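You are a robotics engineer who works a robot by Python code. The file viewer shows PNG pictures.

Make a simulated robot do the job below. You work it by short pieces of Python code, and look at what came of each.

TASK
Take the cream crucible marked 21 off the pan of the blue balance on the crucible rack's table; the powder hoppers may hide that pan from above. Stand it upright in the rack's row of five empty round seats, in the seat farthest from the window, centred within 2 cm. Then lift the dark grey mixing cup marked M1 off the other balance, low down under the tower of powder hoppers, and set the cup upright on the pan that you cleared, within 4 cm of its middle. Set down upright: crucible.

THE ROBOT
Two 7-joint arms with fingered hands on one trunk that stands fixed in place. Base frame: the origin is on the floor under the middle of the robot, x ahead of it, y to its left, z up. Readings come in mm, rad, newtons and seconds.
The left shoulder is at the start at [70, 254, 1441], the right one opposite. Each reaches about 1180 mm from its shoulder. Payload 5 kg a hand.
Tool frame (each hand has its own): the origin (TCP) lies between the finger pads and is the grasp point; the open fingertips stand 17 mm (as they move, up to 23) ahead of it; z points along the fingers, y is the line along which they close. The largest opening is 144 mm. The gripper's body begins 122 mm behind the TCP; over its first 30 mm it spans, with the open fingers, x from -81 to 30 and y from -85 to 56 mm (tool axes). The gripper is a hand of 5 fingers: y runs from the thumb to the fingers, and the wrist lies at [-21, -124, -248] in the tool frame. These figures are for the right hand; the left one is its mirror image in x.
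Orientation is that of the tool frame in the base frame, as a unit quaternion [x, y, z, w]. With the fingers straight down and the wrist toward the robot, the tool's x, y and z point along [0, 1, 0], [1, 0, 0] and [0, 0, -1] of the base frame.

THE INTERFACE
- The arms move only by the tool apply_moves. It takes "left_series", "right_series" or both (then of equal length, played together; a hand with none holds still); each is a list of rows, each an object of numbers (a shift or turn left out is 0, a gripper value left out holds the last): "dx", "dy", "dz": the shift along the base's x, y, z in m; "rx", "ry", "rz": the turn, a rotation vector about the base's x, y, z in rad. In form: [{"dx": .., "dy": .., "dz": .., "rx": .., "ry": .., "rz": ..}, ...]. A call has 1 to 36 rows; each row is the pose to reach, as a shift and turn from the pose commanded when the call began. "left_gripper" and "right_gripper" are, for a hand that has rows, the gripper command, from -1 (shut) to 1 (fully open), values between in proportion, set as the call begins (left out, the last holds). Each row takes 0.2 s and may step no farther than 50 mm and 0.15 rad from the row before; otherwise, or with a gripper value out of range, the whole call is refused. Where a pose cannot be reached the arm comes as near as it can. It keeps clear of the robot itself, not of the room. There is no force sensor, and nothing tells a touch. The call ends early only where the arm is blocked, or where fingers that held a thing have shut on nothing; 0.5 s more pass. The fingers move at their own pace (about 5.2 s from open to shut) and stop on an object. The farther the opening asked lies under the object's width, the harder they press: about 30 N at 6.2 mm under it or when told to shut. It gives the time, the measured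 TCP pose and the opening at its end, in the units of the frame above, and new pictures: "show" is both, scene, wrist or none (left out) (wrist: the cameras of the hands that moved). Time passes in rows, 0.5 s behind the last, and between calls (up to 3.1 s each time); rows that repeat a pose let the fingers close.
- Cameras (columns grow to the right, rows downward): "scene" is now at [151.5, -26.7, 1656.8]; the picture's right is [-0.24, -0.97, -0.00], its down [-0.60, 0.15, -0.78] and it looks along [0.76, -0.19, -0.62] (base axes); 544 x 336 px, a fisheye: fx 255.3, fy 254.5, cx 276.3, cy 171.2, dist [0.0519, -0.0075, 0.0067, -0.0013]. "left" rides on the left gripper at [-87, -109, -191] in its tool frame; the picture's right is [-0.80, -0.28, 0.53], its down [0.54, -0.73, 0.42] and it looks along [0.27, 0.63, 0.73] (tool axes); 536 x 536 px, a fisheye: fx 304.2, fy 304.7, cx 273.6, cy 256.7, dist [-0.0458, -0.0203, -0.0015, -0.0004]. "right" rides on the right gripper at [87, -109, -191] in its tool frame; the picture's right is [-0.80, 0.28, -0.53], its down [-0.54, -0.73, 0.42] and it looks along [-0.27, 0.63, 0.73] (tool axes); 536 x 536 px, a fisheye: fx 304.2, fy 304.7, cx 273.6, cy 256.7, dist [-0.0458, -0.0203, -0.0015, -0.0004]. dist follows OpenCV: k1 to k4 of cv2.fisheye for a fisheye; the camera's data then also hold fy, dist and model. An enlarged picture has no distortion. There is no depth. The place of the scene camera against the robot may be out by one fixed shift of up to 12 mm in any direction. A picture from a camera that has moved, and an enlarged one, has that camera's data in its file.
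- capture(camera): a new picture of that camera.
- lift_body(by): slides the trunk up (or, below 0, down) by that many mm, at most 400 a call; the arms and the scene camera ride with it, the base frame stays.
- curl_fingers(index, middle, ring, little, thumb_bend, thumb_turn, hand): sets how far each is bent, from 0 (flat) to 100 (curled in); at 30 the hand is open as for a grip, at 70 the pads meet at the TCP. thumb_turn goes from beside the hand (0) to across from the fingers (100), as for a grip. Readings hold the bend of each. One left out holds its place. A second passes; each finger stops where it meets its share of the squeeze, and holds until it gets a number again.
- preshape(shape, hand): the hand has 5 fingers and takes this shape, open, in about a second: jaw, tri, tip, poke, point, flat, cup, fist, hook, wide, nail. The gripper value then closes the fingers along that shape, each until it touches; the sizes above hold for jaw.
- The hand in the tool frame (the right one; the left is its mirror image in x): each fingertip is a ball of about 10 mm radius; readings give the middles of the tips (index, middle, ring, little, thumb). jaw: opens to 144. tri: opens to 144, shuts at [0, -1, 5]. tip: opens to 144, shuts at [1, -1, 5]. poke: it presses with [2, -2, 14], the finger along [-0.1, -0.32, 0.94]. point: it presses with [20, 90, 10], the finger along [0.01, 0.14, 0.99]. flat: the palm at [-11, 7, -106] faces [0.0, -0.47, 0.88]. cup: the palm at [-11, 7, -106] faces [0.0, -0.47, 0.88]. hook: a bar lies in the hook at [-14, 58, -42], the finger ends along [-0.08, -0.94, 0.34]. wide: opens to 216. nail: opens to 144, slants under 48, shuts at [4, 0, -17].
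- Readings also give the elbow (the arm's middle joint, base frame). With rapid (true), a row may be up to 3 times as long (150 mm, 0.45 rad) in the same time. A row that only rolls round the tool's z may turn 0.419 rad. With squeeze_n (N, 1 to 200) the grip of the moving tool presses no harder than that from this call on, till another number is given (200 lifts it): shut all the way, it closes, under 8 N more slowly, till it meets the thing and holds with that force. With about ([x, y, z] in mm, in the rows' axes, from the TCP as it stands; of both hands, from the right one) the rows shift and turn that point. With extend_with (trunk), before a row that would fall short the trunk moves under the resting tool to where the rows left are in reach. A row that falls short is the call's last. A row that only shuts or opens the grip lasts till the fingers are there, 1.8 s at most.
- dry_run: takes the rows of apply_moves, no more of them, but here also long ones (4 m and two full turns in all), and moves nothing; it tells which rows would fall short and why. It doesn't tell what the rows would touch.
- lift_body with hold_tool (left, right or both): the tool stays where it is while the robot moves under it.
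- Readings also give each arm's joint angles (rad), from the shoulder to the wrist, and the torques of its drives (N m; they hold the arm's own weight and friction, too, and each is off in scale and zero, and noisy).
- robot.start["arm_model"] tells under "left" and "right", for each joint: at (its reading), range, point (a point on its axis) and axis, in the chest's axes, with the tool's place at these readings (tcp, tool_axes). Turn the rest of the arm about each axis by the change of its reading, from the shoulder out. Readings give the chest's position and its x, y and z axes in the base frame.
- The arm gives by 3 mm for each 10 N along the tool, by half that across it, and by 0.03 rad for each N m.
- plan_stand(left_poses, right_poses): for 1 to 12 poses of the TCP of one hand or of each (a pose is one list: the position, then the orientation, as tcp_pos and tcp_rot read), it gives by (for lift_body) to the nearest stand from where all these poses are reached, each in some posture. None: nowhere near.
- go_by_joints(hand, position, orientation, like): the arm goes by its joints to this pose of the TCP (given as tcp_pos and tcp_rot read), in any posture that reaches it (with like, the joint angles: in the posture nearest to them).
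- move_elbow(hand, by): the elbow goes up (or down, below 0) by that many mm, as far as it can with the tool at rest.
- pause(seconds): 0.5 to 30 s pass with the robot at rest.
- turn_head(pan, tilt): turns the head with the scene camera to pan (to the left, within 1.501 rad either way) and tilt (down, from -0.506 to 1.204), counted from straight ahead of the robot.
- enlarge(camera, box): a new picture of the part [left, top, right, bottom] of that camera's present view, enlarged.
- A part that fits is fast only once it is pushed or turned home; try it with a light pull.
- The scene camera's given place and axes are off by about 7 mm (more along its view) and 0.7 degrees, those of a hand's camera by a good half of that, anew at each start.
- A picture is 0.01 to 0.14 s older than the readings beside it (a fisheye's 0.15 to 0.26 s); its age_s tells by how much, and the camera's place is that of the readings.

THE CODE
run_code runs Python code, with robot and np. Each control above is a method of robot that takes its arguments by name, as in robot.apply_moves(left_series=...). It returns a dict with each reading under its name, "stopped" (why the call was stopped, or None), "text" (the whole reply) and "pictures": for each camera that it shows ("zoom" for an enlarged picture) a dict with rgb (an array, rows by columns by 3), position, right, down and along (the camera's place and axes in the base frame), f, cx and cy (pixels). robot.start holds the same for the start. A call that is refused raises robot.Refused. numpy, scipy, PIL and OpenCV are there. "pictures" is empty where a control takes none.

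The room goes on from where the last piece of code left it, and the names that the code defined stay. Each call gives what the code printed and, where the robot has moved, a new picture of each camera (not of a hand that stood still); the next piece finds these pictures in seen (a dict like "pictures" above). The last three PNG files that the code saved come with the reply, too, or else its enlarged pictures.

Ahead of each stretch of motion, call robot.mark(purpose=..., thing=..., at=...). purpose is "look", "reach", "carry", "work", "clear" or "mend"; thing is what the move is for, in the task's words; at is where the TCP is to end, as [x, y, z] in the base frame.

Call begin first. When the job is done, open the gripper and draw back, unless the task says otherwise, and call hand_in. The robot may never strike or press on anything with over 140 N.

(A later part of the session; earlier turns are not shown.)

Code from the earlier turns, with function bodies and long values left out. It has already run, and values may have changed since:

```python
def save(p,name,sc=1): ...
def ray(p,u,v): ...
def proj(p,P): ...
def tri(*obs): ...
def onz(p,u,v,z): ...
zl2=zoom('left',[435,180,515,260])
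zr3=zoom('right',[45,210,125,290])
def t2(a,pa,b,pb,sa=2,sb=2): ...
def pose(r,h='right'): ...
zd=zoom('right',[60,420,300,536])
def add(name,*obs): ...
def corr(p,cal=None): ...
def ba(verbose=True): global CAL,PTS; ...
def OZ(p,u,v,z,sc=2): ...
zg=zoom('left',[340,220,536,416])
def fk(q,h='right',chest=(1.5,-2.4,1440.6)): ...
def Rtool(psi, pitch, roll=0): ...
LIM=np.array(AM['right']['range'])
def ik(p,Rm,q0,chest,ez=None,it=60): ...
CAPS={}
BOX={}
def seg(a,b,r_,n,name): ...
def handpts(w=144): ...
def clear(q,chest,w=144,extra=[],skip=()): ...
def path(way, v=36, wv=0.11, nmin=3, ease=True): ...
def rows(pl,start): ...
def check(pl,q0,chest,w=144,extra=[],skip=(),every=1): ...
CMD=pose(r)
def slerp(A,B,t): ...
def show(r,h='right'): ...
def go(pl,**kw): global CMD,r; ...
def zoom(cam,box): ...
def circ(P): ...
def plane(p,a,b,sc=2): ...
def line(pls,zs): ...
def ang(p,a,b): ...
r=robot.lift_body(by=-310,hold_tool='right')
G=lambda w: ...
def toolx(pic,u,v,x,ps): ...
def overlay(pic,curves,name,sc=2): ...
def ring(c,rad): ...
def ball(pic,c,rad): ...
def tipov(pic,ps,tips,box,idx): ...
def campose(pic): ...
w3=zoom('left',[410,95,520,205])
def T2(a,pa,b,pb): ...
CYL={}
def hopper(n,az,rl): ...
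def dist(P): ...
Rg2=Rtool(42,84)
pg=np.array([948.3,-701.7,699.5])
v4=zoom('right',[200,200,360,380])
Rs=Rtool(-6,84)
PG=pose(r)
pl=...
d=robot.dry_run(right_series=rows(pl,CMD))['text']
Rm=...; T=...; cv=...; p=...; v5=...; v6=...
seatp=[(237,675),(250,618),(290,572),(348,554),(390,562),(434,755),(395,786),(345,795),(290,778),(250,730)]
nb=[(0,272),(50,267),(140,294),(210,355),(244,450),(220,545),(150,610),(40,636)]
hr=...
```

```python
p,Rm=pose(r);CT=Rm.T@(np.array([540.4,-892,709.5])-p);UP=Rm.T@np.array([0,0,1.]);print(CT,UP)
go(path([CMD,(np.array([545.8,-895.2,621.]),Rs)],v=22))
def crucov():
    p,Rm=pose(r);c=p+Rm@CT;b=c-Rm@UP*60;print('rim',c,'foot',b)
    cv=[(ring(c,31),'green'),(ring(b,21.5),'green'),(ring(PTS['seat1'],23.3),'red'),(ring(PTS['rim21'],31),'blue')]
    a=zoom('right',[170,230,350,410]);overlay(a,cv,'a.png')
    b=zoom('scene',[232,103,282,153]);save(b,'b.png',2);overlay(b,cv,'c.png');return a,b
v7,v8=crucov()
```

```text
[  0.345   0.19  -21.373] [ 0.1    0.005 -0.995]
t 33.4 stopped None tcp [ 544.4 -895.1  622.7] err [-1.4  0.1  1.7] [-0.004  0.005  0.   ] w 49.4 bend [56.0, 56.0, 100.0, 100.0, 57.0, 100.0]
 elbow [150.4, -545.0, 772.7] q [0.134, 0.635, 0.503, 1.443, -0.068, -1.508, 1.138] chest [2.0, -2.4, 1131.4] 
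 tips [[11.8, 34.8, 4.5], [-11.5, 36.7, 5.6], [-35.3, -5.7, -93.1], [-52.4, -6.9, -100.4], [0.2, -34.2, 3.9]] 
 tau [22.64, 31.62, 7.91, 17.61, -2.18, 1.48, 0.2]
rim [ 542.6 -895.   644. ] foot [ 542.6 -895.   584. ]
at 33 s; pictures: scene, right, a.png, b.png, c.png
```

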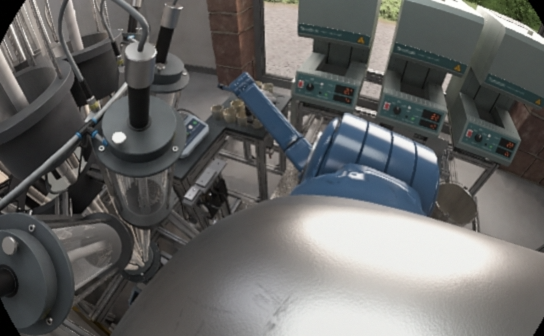

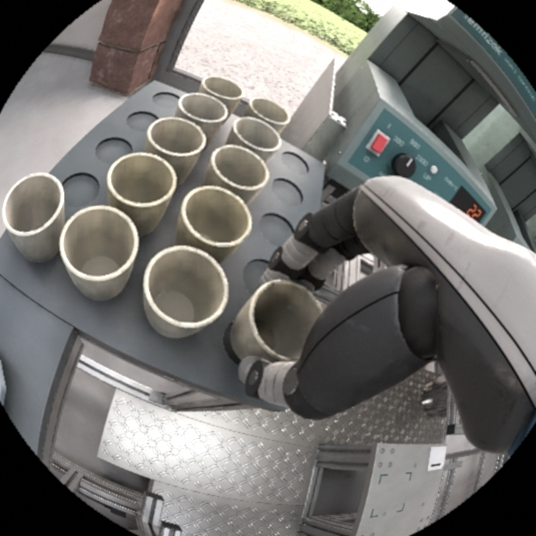

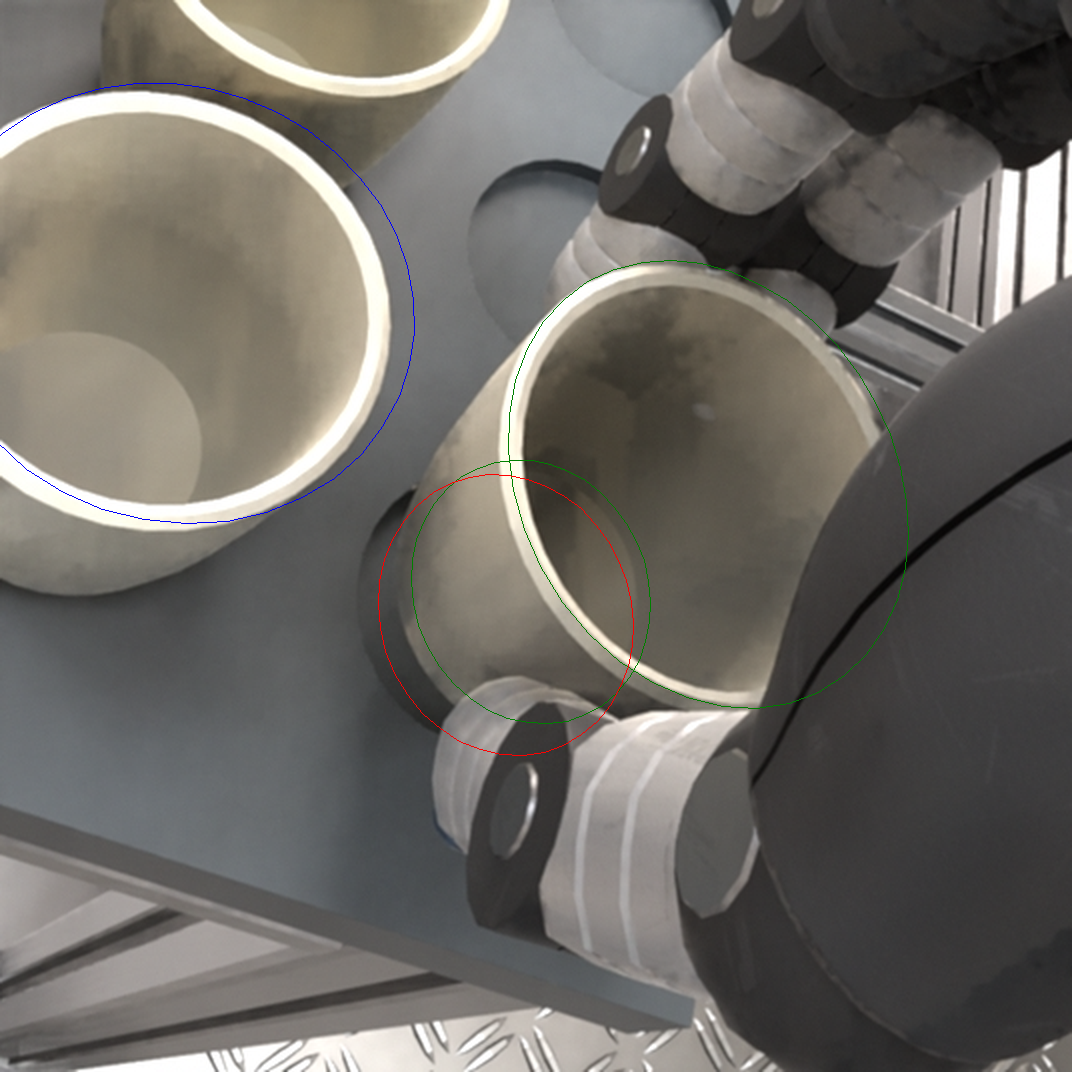

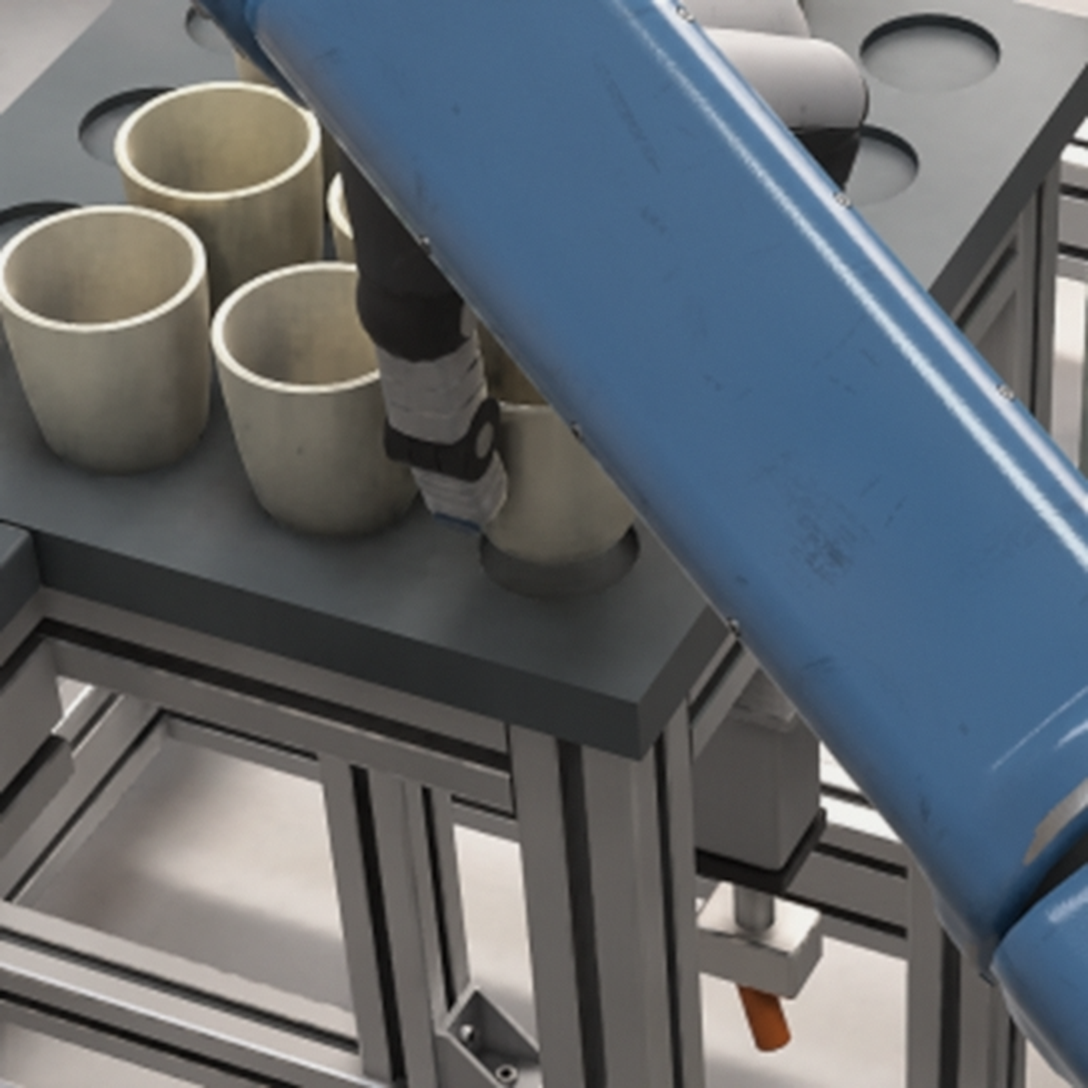

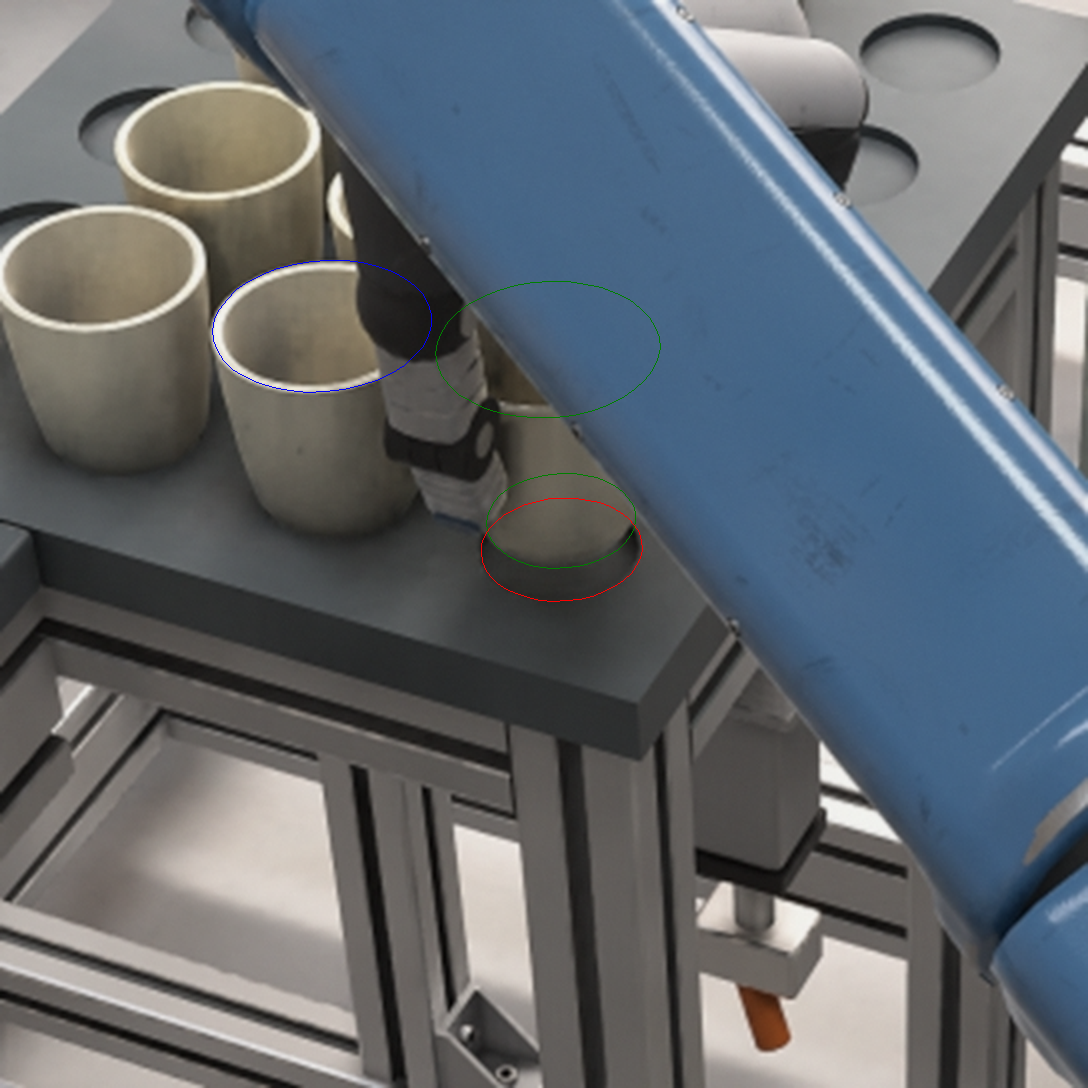

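```python
go(path([CMD,(np.array([546.6,-894.5,606.5]),Rs)],v=8))
robot.mark(purpose="clear",thing="cream crucible marked 21",at=[535,-885,690])
go([CMD],right_gripper=G(84))
v9=zoom('right',[170,230,350,410]);save(v9,'a.png',2)
v10=zoom('scene',[232,103,282,153]);save(v10,'b.png',2)
```

```text
t 34.6 stopped None tcp [ 547.5 -892.7  607.9] err [0.9 1.8 1.4] [-0.006  0.009  0.   ] w 49.4 bend [56.0, 56.0, 100.0, 100.0, 57.0, 100.0]
 elbow [148.3, -545.3, 771.3] q [0.127, 0.632, 0.489, 1.422, -0.068, -1.482, 1.157] chest [1.9, -2.3, 1131.6] 
 tips [[11.8, 34.8, 4.5], [-11.5, 36.7, 5.6], [-35.3, -5.7, -93.1], [-52.4, -6.9, -100.4], [0.2, -34.2, 3.9]] 
 tau [22.09, 29.98, 7.6, 15.87, -1.72, 1.08, 0.04]
t 36.5 stopped None tcp [ 548.  -892.2  607.5] err [1.4 2.3 1. ] [-0.004  0.005  0.   ] w 84.8 bend [47.0, 46.0, 95.0, 97.0, 46.0, 99.0]
 elbow [146.8, -544.8, 769.3] q [0.129, 0.63, 0.489, 1.422, -0.068, -1.482, 1.157] chest [1.9, -2.3, 1131.6] 
 tips [[12.2, 51.8, 5.8], [-12.3, 51.7, 5.7], [-35.3, -9.7, -78.8], [-51.2, -10.9, -89.0], [-0.9, -53.3, 4.9]] 
 tau [22.68, 31.81, 7.83, 16.47, -2.09, 1.16, 0.15]
at 36 s; pictures: scene, right, a.png, b.png
```

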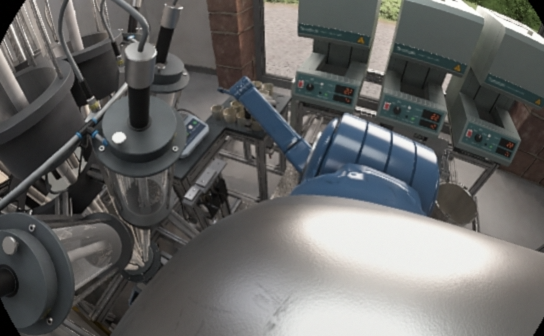

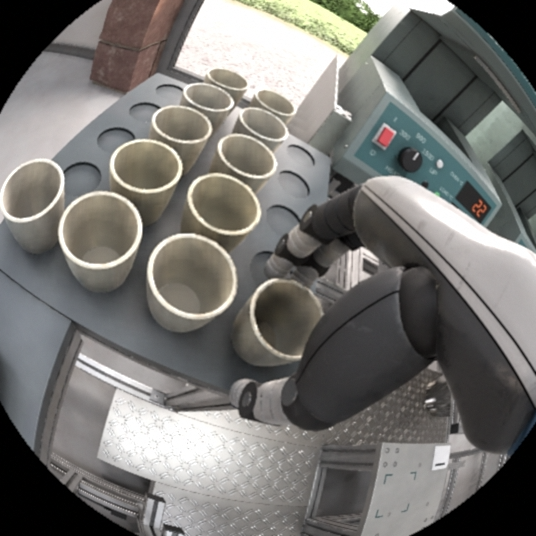

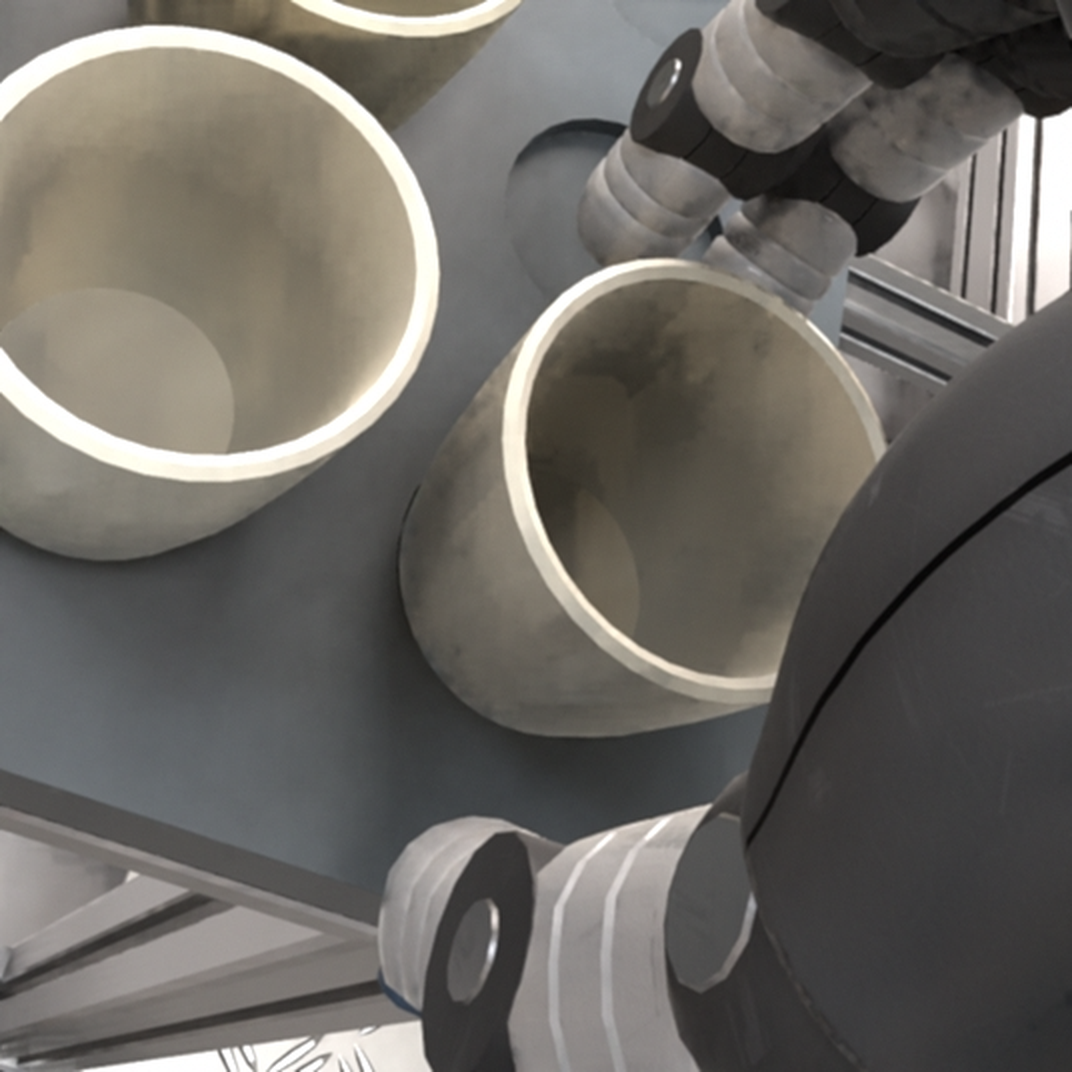

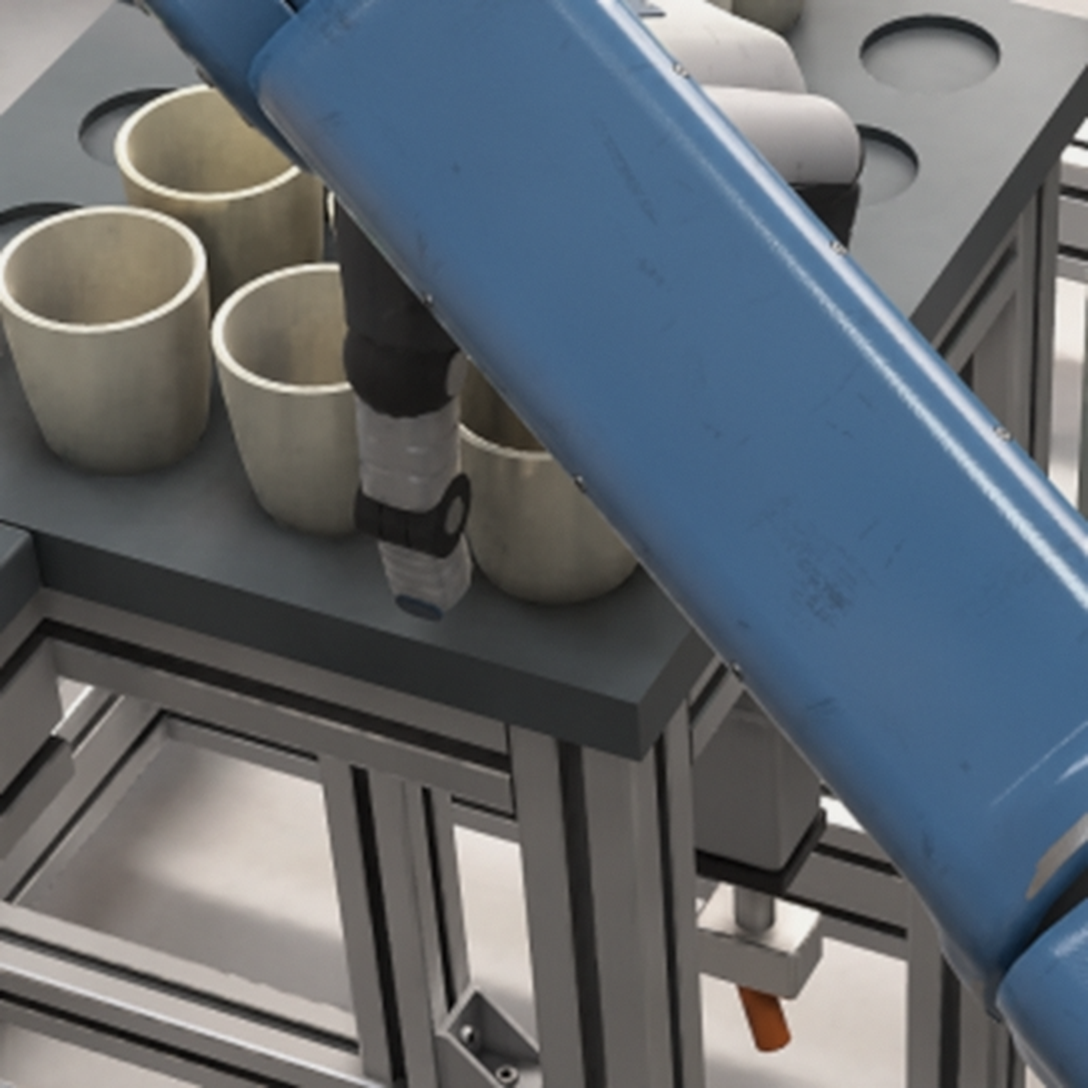

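```python
for z in(0,100,200,300): print(z,circ([OZ(zd,*a,z) for a in((130,237),(290,262),(400,320),(440,420),(400,570),(250,770))]),circ([OZ(zg,*a,z) for a in((720,555),(520,590),(410,690),(380,820),(420,1000),(1000,605))]))
for z in(100,200,300,400): print('top',z,circ([OZ(zd,*a,z) for a in((0,283),(130,305),(230,380),(255,480),(200,640),(30,850))]),circ([OZ(zg,*a,z) for a in((1000,652),(800,640),(620,680),(515,790),(520,950),(560,1050))]))
print({k:PTS[k].round(1) for k in('panNL','panNR','bbNL','bbNR','btNL','btNR','fs0','fs1','fs2','pivot','armscrew','as2','as5')})
crim=[(200,552),(215,590),(270,616),(340,620),(420,603),(490,566),(538,516),(557,470),(548,442)]
for z in(380,385,390,395):print('rim',z,circ([OZ(w3,*a,z) for a in crim]),circ([OZ(zl2,*a,z) for a in((244,577),(290,600),(340,611),(385,612),(440,603),(490,584),(525,560))]))
for z in(284,288,292):print('foot',z,circ([OZ(w3,*a,z) for a in((212,748),(245,775),(310,789),(380,780),(440,757),(490,722))]),circ([OZ(zr3,*a,z) for a in((405,610),(450,660),(520,697),(610,713),(700,700),(770,665),(815,612))]))
u1=zoom('right',[30,380,260,536]);save(u1,'a.png',2)
u2=zoom('left',[440,100,536,330]);save(u2,'b.png',2)
u3=zoom('scene',[165,140,255,230]);save(u3,'c.png',2)
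```

```text
0 (array([-51.6,  41.1]), np.float64(347.7), 3.76) (array([-31.5, -22.1]), np.float64(338.4), 1.17)
100 (array([-14.1,   1.8]), np.float64(316.5), 3.42) (array([-0.5, -5.2]), np.float64(307.9), 1.06)
200 (array([ 23.7, -37.7]), np.float64(285.1), 3.06) (array([30.6, 11.7]), np.float64(277.3), 0.96)
300 (array([ 61.1, -77. ]), np.float64(253.9), 2.74) (array([61.5, 28.7]), np.float64(247.0), 0.85)
top 100 (array([-91.5,  97.1]), np.float64(308.0), 1.61) (array([-41.5, -42.7]), np.float64(271.0), 4.15)
top 200 (array([-46.2,  48.3]), np.float64(277.5), 1.46) (array([ -6.4, -22. ]), np.float64(244.2), 3.72)
top 300 (array([-0.9, -0.5]), np.float64(247.0), 1.3) (array([28.8, -1.3]), np.float64(217.2), 3.31)
top 400 (array([ 44.3, -49.3]), np.float64(216.6), 1.13) (array([63.9, 19.3]), np.float64(190.4), 2.91)
{'panNL': array([593.9, -64.4, 252. ]), 'panNR': array([ 593. , -242.2,  252. ]), 'bbNL': array([621.5, -92.6, 254.7]), 'bbNR': array([ 622. , -213.7,  255. ]), 'btNL': array([624.2, -94.7, 286.1]), 'btNR': array([ 624.8, -211.1,  289.6]), 'fs0': array([ 621.4, -107.9,  479.1]), 'fs1': array([ 609. , -167.2,  478.7]), 'fs2': array([ 641.5, -217.8,  478.9]), 'pivot': array([ 485.1, -344.5,  259.1]), 'armscrew': array([ 525.7, -557.4,  670.2]), 'as2': array([ 525.5, -497.5,  682.9]), 'as5': array([ 536.6, -395.9,  673. ])}
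rim 380 (array([ 688.8, -159.4]), np.float64(56.3), 0.95) (array([ 686.3, -156.3]), np.float64(49.5), 0.13)
rim 385 (array([ 684.3, -155.5]), np.float64(55.6), 0.91) (array([ 683.8, -154.1]), np.float64(49.2), 0.14)
rim 390 (array([ 679.8, -151.7]), np.float64(54.9), 0.91) (array([ 681.4, -152.1]), np.float64(49.0), 0.14)
rim 395 (array([ 675.4, -147.8]), np.float64(54.3), 0.9) (array([ 678.6, -149.7]), np.float64(48.4), 0.12)
foot 284 (array([ 688.4, -158.4]), np.float64(58.2), 0.15) (array([ 685.7, -151.2]), np.float64(56.7), 0.19)
foot 288 (array([ 685.4, -155.9]), np.float64(57.7), 0.16) (array([ 684.1, -152.5]), np.float64(56.4), 0.18)
foot 292 (array([ 682.6, -153.5]), np.float64(57.4), 0.15) (array([ 682.6, -153.6]), np.float64(56.1), 0.16)
at 36 s; pictures: a.png, b.png, c.png
```

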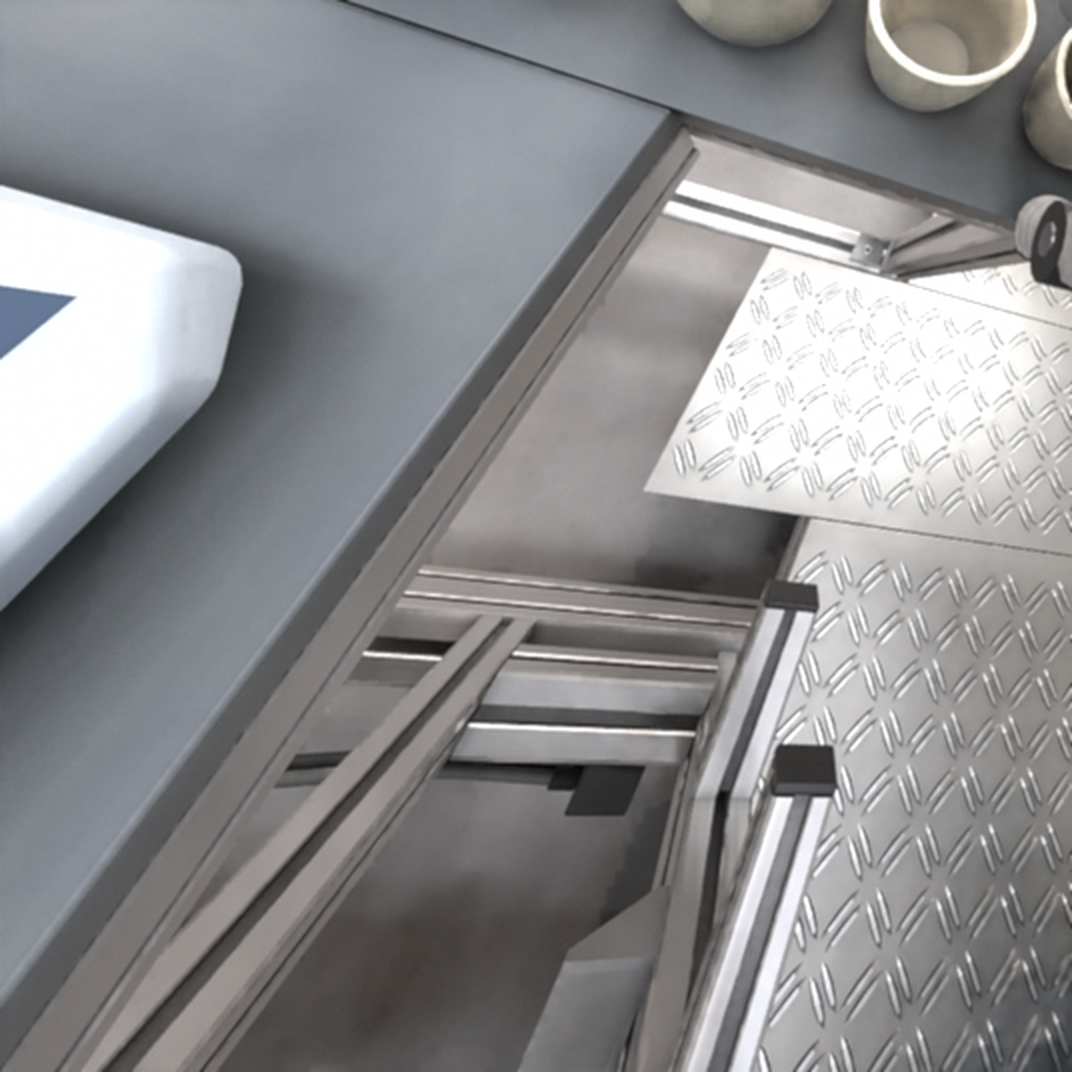

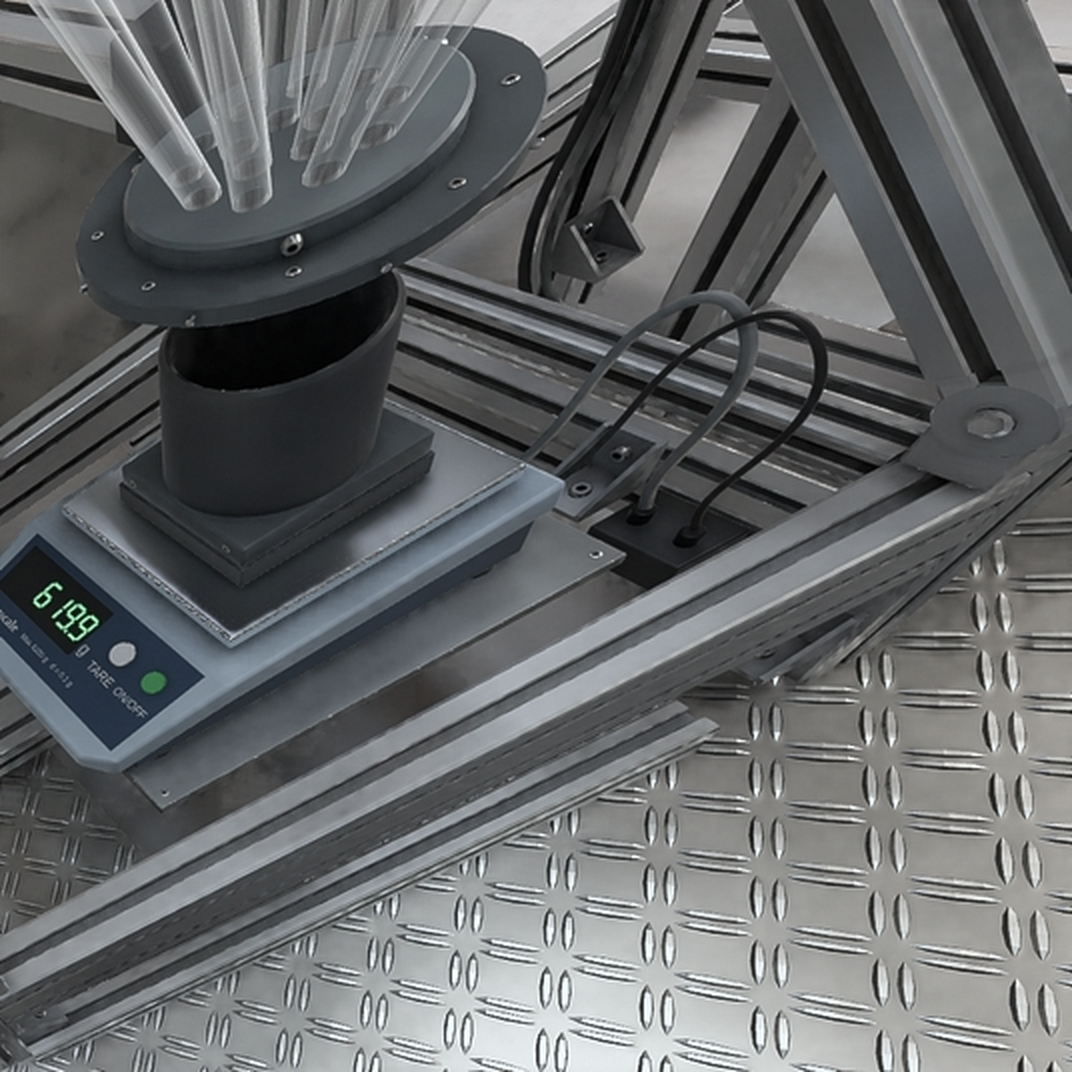

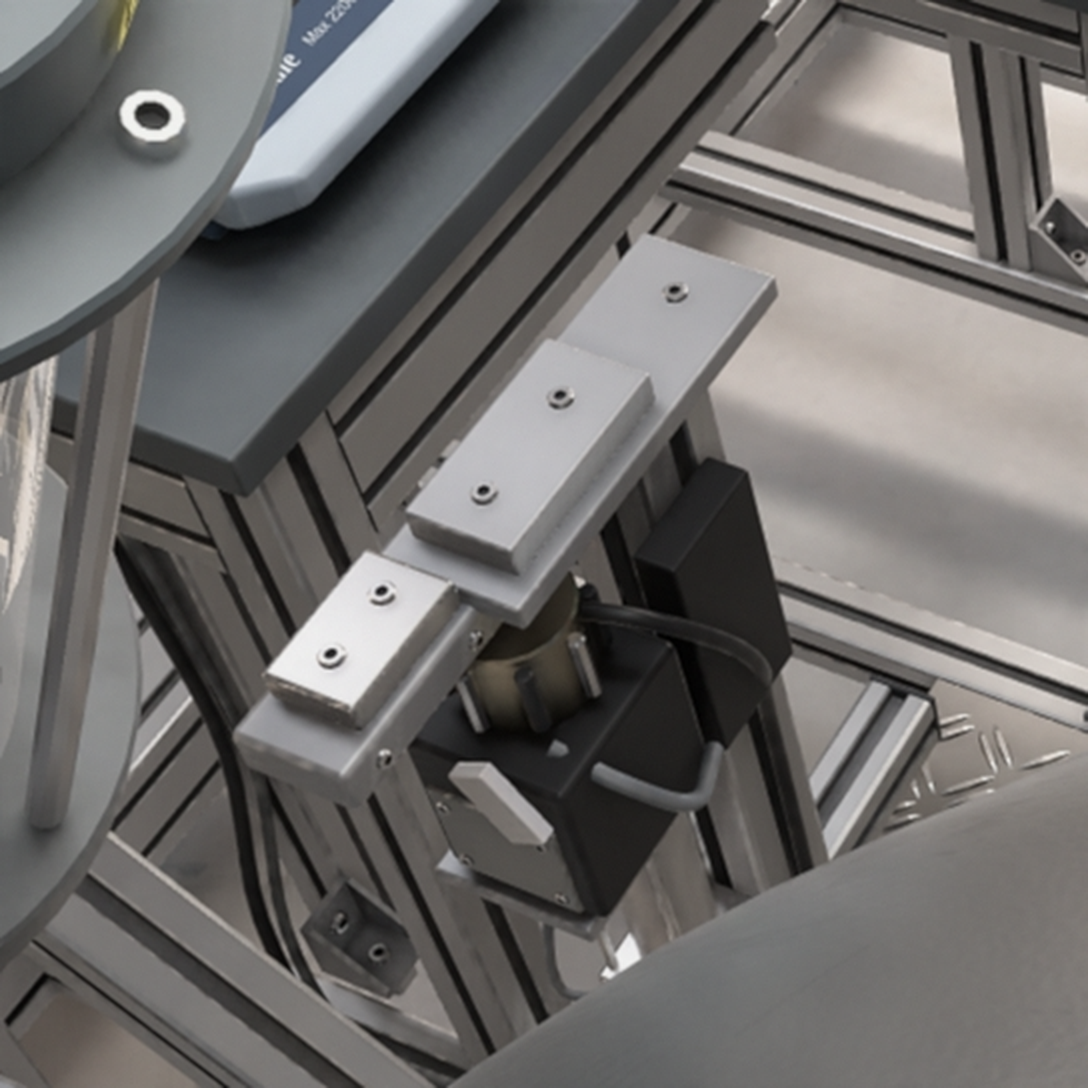

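```python
BOX['post']=([462,-585,0],[580,-375,660]);BOX['bracket']=([494,-580,650],[556,-365,690]);BOX['frame']=([450,-390,0],[520,190,262]);BOX['bal1']=([575,-255,0],[790,35,252])
BOX['crucs']=([512,-1205,570],[790,-862,631])
CYL['base']=(np.array([0,0,0.]),np.array([0,0,330.]),270);CYL['flange']=(np.array([684,-152,468.]),np.array([684,-152,492.]),92)
CYL['cup']=(np.array([683,-153.5,252.]),np.array([683,-153.5,387.]),57);BOX['foot']=([622,-214,252],[744,-92,290])
CYL['column']=(np.array([0,0,0.]),np.array([0,0,800.]),140)
CAPS['slantL']=(np.array([470,165,225.]),np.array([974,165,800.]),30)
CAPS['lefthand']=(np.array([420,253,620.]),np.array([330,220,820.]),110)
Rc=Rtool(10,15);CUP=np.array([683,-153.5,365.]);fw=np.array([np.cos(np.radians(10)),np.sin(np.radians(10)),0])
up=path([CMD,(np.array([545,-893,655.]),Rs),(np.array([520,-872,690.]),Rtool(-4,78))],v=26)
q=check(up,r['right_joint angles'],r['chest position'],84,every=3,skip=('crucs',))
pre=CUP-fw*125+[0,0,15]
pl=path([up[-1],(np.array([410,-730,660.]),Rtool(3,60)),(np.array([385,-520,560.]),Rtool(12,40)),(np.array([410,-290,440.]),Rtool(14,22)),(np.array([480,-200,398.]),Rtool(11,16)),(pre,Rc)],v=42)
print(len(pl));q=check(pl,q,r['chest position'],144,every=2)
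print(robot.dry_run(right_series=rows(up+pl,CMD))['text'])
gin=path([pl[-1],(CUP+fw*10,Rc)],v=28);q=check(gin,q,r['chest position'],144,every=2)
print(robot.dry_run(right_series=rows((up+pl)[::2]+gin,CMD))['text'])
```

```text
0 [ 547. -894.  615.] elb [ 150. -545.  773.] [ 0.13  0.63  0.49  1.42 -0.06 -1.48  1.15]  [(22, 'rack', 'fing'), (128, 'table', 'thumb'), (146, 'hop4', 'upper')]
3 [ 535. -885.  676.] elb [ 135. -552.  776.] [ 0.1   0.65  0.55  1.56 -0.02 -1.58  1.12]  [(83, 'rack', 'fing'), (148, 'hop4', 'upper'), (152, 'mot4', 'upper')]
5 [ 520. -872.  690.] elb [ 110. -542.  764.] [ 0.03  0.62  0.62  1.67  0.02 -1.57  1.11]  [(96, 'rack', 'fing'), (150, 'hop4', 'upper'), (152, 'mot4', 'upper')]
24
0 [ 510. -863.  689.] elb [  96. -533.  756.] [-0.01  0.59  0.65  1.72  0.03 -1.56  1.11]  [(42, 'crucs', 'fing'), (95, 'rack', 'fing'), (150, 'hop4', 'upper')]
2 [ 462. -816.  682.] elb [  28. -483.  725.] [-0.17  0.46  0.77  1.93  0.1  -1.49  1.1 ]  [(53, 'crucs', 'fing'), (96, 'rack', 'fing'), (138, 'post', 'thumb')]
4 [ 417. -751.  666.] elb [ -46. -404.  703.] [-0.32  0.27  0.85  2.12  0.17 -1.33  1.09]  [(82, 'crucs', 'fing'), (83, 'post', 'thumb'), (100, 'rack', 'fing')]
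6 [ 399. -677.  640.] elb [-102. -316.  700.] [-0.43  0.08  0.84  2.22  0.23 -1.1   1.07]  [(57, 'post', 'thumb'), (90, 'bracket', 'thumb'), (93, 'column', 'upper')]
8 [ 390. -605.  605.] elb [-146. -242.  716.] [-0.53 -0.08  0.77  2.24  0.29 -0.84  1.02]  [(52, 'column', 'upper'), (71, 'post', 'thumb'), (112, 'bracket', 'thumb')]
10 [ 385. -533.  567.] elb [-177. -184.  739.] [-0.62 -0.2   0.66  2.2   0.34 -0.58  0.96]  [(28, 'column', 'upper'), (46, 'post', 'fing'), (108, 'bracket', 'fing')]
12 [ 387. -461.  530.] elb [-193. -144.  760.] [-0.68 -0.28  0.54  2.12  0.38 -0.32  0.91]  [(12, 'column', 'upper'), (37, 'post', 'fing'), (130, 'bracket', 'fing')]
14 [ 393. -390.  492.] elb [-202. -129.  771.] [-0.72 -0.3   0.39  2.    0.41 -0.08  0.88]  [(10, 'column', 'fore'), (30, 'post', 'fing'), (150, 'hop4', 'upper')]
16 [ 404. -319.  454.] elb [-197. -125.  768.] [-0.71 -0.3   0.26  1.84  0.41  0.17  0.88]  [(-13, 'column', 'fore'), (19, 'post', 'fing'), (137, 'slantR', 'fing')]
18 [ 429. -250.  422.] elb [-166. -111.  753.] [-0.63 -0.33  0.18  1.66  0.39  0.38  0.88]  [(-56, 'column', 'fore'), (34, 'post', 'fing'), (93, 'base', 'wrist')]
20 [ 484. -198.  396.] elb [-103.  -85.  730.] [-0.49 -0.38  0.17  1.46  0.38  0.51  0.85]  [(-114, 'column', 'fore'), (59, 'base', 'wrist'), (65, 'post', 'fing')]
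22 [ 547. -177.  382.] elb [-42. -78. 712.] [-0.34 -0.4   0.2   1.32  0.39  0.56  0.8 ]  [(-125, 'column', 'fore'), (48, 'base', 'fore'), (57, 'frame', 'fing')]
23 [ 560. -175.  380.] elb [-29. -79. 709.] [-0.31 -0.4   0.2   1.29  0.4   0.56  0.79]  [(-128, 'column', 'upper'), (51, 'base', 'fore'), (56, 'frame', 'fing')]
right hand would fall short: row 21, 23, 24, 25, 26, 27, 28, 29, 30 (row 21: the arm would meet the robot's body; short by 14.0 mm and 0.017 rad; the last pose is in reach with the trunk moved by 50.0 mm; with extend_with the robot looks for a place from which the rows are in reach)
right fingertips at the last pose, as now bent (base frame): [[578.0, -224.0, 392.0], [572.0, -225.0, 368.0], [475.0, -179.0, 368.0], [461.0, -180.0, 355.0], [556.0, -121.0, 380.0]]
0 [ 569. -174.  379.] elb [-21. -79. 707.] [-0.29 -0.4   0.21  1.28  0.41  0.56  0.78]  [(-130, 'column', 'upper'), (53, 'base', 'fore'), (54, 'slantR', 'fing')]
2 [ 613. -166.  374.] elb [ 21. -79. 700.] [-0.19 -0.4   0.23  1.19  0.42  0.57  0.75]  [(-130, 'column', 'upper'), (36, 'cup', 'fing'), (47, 'foot', 'fing')]
4 [ 666. -156.  368.] elb [ 76. -83. 695.] [-0.07 -0.39  0.27  1.05  0.43  0.6   0.73]  [(-99, 'column', 'upper'), (13, 'cup', 'thumb'), (29, 'foot', 'fing')]
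6 [ 693. -152.  365.] elb [105. -87. 695.] [ 0.   -0.39  0.28  0.97  0.43  0.62  0.72]  [(-75, 'column', 'upper'), (5, 'cup', 'palm'), (23, 'foot', 'fing')]
right hand would fall short: row 11, 12, 13, 14, 15, 16, 17, 18, 19, 20, 21, 22 (row 11: the arm would meet the robot's body; short by 10.0 mm and 0.017 rad; another posture of the arm reaches the last pose; with extend_with the robot looks for a place from which the rows are in reach)
right fingertips at the last pose, as now bent (base frame): [[711.0, -200.0, 377.0], [705.0, -201.0, 353.0], [608.0, -155.0, 353.0], [594.0, -157.0, 340.0], [689.0, -98.0, 365.0]]
at 36 s; pictures: scene
```

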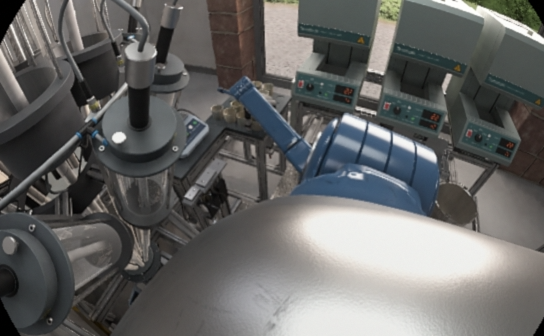

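```python
chest=r['chest position']
def sim(pl,q,w=144,extra=[],skip=(),ch=None):
    ch=ch if ch is not None else chest
    worst={};mm=9;E=[]
    for p_,R_ in pl:
        q,e=ik(p_,R_,q,ch);E.append(fk(q,chest=ch)[2][3])
        mm=min(mm,(q-LIM[:,0]).min(),(LIM[:,1]-q).min())
        if e>1e-3: worst['ERR']=-e
        for d,a,b in clear(q,ch,w,extra,skip): worst[a+'/'+b]=min(worst.get(a+'/'+b,999),d)
    return q,sorted([(v,k) for k,v in worst.items()])[:5],round(mm,2),E
qup,*_=sim(up,r['right_joint angles'],84)
def outpath(pm):
    return path([up[-1],(np.array([400,-740,660.]),Rtool(pm*.45,60)),(np.array([358,-530,560.]),Rtool(pm,40)),(np.array([385,-300,445.]),Rtool(pm,24)),(np.array([475,-203,402.]),Rtool((pm+20)/3+3,17)),(pre,Rc)],v=42)
for pm in(15,30,45):
  for de in(0,60,120,200):
    q=qup;ez=fk(q,chest=chest)[2][3][2]
    for f_ in np.linspace(0,1,8)[1:]: q,e=ik(*up[-1],q,chest,ez=ez+de*f_)
    e0=fk(q,chest=chest)[2][3].round()
    q,wst,mm,E=sim(outpath(pm)+gin,q,skip=('cup','foot'))
    print(pm,de,e0,'mid',E[15].round(),'end',E[-1].round(),q.round(2),mm,wst)
```

```text
15 0 [ 110. -542.  764.] mid [-227. -150.  784.] end [  99. -112.  686.] [-0.01 -0.32  0.14  0.97  0.65  0.66  0.61] 0.08 [(-102, 'column/upper'), (-97, 'column/fore'), (32, 'post/fing'), (42, 'crucs/fing'), (42, 'flange/palm')]
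15 60 [  58. -607.  824.] mid [-221. -135.  783.] end [105. -87. 695.] [ 0.   -0.39  0.28  0.97  0.43  0.62  0.72] 0.0 [(-133, 'column/upper'), (-125, 'column/fore'), (np.float64(-0.0013617769933185286), 'ERR'), (32, 'post/fing'), (42, 'crucs/fing')]
15 120 [  35. -651.  884.] mid [-217. -128.  783.] end [105. -87. 695.] [ 0.   -0.39  0.28  0.97  0.43  0.62  0.72] 0.0 [(-133, 'column/upper'), (-125, 'column/fore'), (np.float64(-0.0013708934294501774), 'ERR'), (32, 'post/fing'), (42, 'crucs/fing')]
15 200 [  28. -690.  964.] mid [-214. -121.  783.] end [105. -87. 695.] [ 0.   -0.39  0.28  0.97  0.43  0.62  0.72] 0.0 [(-133, 'column/upper'), (-125, 'column/fore'), (np.float64(-0.0013709325870063557), 'ERR'), (30, 'post/fing'), (42, 'crucs/fing')]
30 0 [ 110. -542.  764.] mid [-222. -178.  772.] end [134. -93. 697.] [ 0.08 -0.4   0.7   1.03  2.86 -0.57 -2.06] 0.0 [(-124, 'column/upper'), (-96, 'column/fore'), (-45, 'post/fing'), (-42, 'slantR/palm'), (-41, 'slantR/fing')]
30 60 [  58. -607.  824.] mid [-251. -316.  796.] end [  98. -124.  682.] [-0.02 -0.29  0.08  0.97  0.74  0.68  0.57] 0.11 [(-89, 'column/upper'), (-84, 'column/fore'), (21, 'post/fing'), (42, 'crucs/fing'), (42, 'flange/palm')]
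30 120 [  35. -651.  884.] mid [-251. -299.  793.] end [105. -87. 695.] [ 0.   -0.39  0.28  0.97  0.43  0.62  0.72] 0.0 [(-133, 'column/upper'), (-117, 'column/fore'), (21, 'post/fing'), (42, 'crucs/fing'), (42, 'flange/palm')]
30 200 [  28. -690.  964.] mid [-250. -290.  791.] end [105. -87. 695.] [ 0.   -0.39  0.28  0.97  0.43  0.62  0.72] 0.0 [(-133, 'column/upper'), (-124, 'column/fore'), (np.float64(-0.002785689296945956), 'ERR'), (21, 'post/fing'), (42, 'crucs/fing')]
45 0 [ 110. -542.  764.] mid [-185. -196.  743.] end [134. -93. 697.] [ 0.08 -0.4   0.7   1.03  2.86 -0.57 -2.06] 0.0 [(-124, 'column/upper'), (-101, 'column/fore'), (-45, 'post/fing'), (-42, 'slantR/palm'), (-41, 'slantR/fing')]
45 60 [  58. -607.  824.] mid [-239. -321.  786.] end [134. -93. 697.] [ 0.08 -0.4   0.7   1.03  2.86 -0.57 -2.06] 0.0 [(-124, 'column/upper'), (-101, 'column/fore'), (-45, 'post/fing'), (-42, 'slantR/palm'), (-41, 'slantR/fing')]
45 120 [  35. -651.  884.] mid [-209. -522.  866.] end [  98. -158.  674.] [-0.02 -0.2  -0.1   0.97  0.98  0.75  0.48] 0.03 [(-49, 'column/fore'), (-48, 'column/upper'), (8, 'post/fing'), (42, 'crucs/fing'), (42, 'flange/palm')]
45 200 [  28. -690.  964.] mid [-224. -490.  852.] end [ 100. -108.  687.] [-0.01 -0.33  0.16  0.97  0.62  0.65  0.63] 0.0 [(-107, 'column/upper'), (-101, 'column/fore'), (np.float64(-0.0021110760672725824), 'ERR'), (8, 'post/fing'), (42, 'crucs/fing')]
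at 36 s; pictures: none, as the robot has not moved
```

```python
def plan_out(pm,pc,xm=345,pit=15):
    f=np.array([np.cos(np.radians(pc)),np.sin(np.radians(pc)),0]);Rc=Rtool(pc,pit)
    pre=CUP-f*100+[0,0,12]
    a=path([up[-1],(np.array([395,-740,660.]),Rtool(pm*.5,60)),(np.array([xm,-530,565.]),Rtool(pm,42)),(np.array([xm+25,-310,460.]),Rtool(pm,27)),(np.array([470,-205,405.]),Rtool((pm+2*pc)/3,pit+3)),(pre+[0,8,0],Rc)],v=42)
    return a,path([a[-1],(CUP-f*50+[0,0,5],Rc),(CUP+f*8,Rc)],v=28)
for pc in(30,40):
 for pm in(40,55):
  for de in(0,60,120):
    q=qup;ez=fk(q,chest=chest)[2][3][2]
    for f_ in np.linspace(0,1,8)[1:]: q,e=ik(*up[-1],q,chest,ez=ez+de*f_)
    a,b=plan_out(pm,pc)
    q,wst,mm,E=sim(a+b,q,skip=('cup','foot'))
    print(pc,pm,de,'mid',E[15].round(),E[20].round(),'end',E[-1].round(),q.round(2),mm,wst[:4])
```

```text
30 40 0 mid [-201. -165.  759.] [-128.  -85.  742.] end [ 99. -88. 694.] [-0.   -0.4   0.52  1.09  2.38 -0.46 -1.47] 0.0 [(-125, 'column/upper'), (-85, 'column/fore'), (np.float64(-0.001331610441435771), 'ERR'), (7, 'slantR/fing')]
30 40 60 mid [-230. -499.  867.] [-143. -394.  738.] end [  89. -289.  665.] [-0.03  0.1  -0.42  1.09  1.16  0.58  0.55] 0.19 [(7, 'slantR/fing'), (23, 'post/fing'), (41, 'slantR/palm'), (42, 'crucs/fing')]
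30 40 120 mid [-257. -422.  840.] [-171. -315.  734.] end [  72. -235.  664.] [-0.07 -0.03 -0.18  1.09  0.77  0.46  0.72] 0.09 [(7, 'slantR/fing'), (23, 'post/fing'), (34, 'column/upper'), (41, 'slantR/palm')]
30 55 0 mid [-182. -243.  736.] [-117.  -92.  734.] end [ 99. -88. 694.] [-0.   -0.4   0.52  1.09  2.38 -0.46 -1.47] 0.0 [(-125, 'column/upper'), (np.float64(-0.0013316104427741494), 'ERR'), (7, 'slantR/fing'), (16, 'post/fing')]
30 55 60 mid [-237. -355.  792.] [-168. -170.  736.] end [ 99. -88. 694.] [-0.   -0.4   0.52  1.09  2.38 -0.46 -1.47] 0.0 [(-125, 'column/upper'), (np.float64(-0.0013316104427744334), 'ERR'), (7, 'slantR/fing'), (16, 'post/fing')]
30 55 120 mid [-246. -433.  834.] [-184. -212.  740.] end [ 99. -88. 694.] [-0.   -0.4   0.52  1.09  2.38 -0.46 -1.47] 0.0 [(-125, 'column/upper'), (-52, 'column/fore'), (np.float64(-0.0013316104427689387), 'ERR'), (7, 'slantR/fing')]
40 40 0 mid [-199. -157.  760.] [-112.  -87.  733.] end [ 108. -105.  689.] [ 0.02 -0.37  0.58  1.09  1.93 -0.56 -1.09] 0.0 [(-101, 'column/upper'), (-6, 'slantR/fing'), (4, 'slantR/palm'), (24, 'post/fing')]
40 40 60 mid [-238. -476.  856.] [-126. -420.  739.] end [ 103. -340.  672.] [ 0.    0.22 -0.53  1.09  1.07  0.5   0.72] 0.19 [(-6, 'slantR/fing'), (4, 'slantR/palm'), (24, 'post/fing'), (35, 'post/palm')]
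40 40 120 mid [-257. -413.  835.] [-154. -357.  733.] end [  85. -303.  666.] [-0.04  0.13 -0.34  1.09  0.76  0.41  0.87] 0.09 [(-6, 'slantR/fing'), (4, 'slantR/palm'), (24, 'post/fing'), (35, 'post/palm')]
40 55 0 mid [-181. -238.  736.] [-115. -102.  729.] end [118. -92. 695.] [ 0.05 -0.4   0.66  1.09  1.84 -0.6  -1.06] 0.0 [(-116, 'column/upper'), (-6, 'slantR/fing'), (4, 'slantR/palm'), (15, 'post/fing')]
40 55 60 mid [-236. -350.  790.] [-164. -181.  732.] end [ 103. -113.  686.] [ 0.01 -0.34  0.53  1.09  2.   -0.53 -1.11] 0.06 [(-78, 'column/upper'), (-6, 'slantR/fing'), (4, 'slantR/palm'), (15, 'post/fing')]
40 55 120 mid [-245. -427.  830.] [-179. -223.  735.] end [  95. -128.  681.] [-0.02 -0.31  0.45  1.09  2.11 -0.49 -1.15] 0.01 [(-58, 'column/upper'), (-6, 'slantR/fing'), (4, 'slantR/palm'), (15, 'post/fing')]
at 36 s; pictures: none, as the robot has not moved
```

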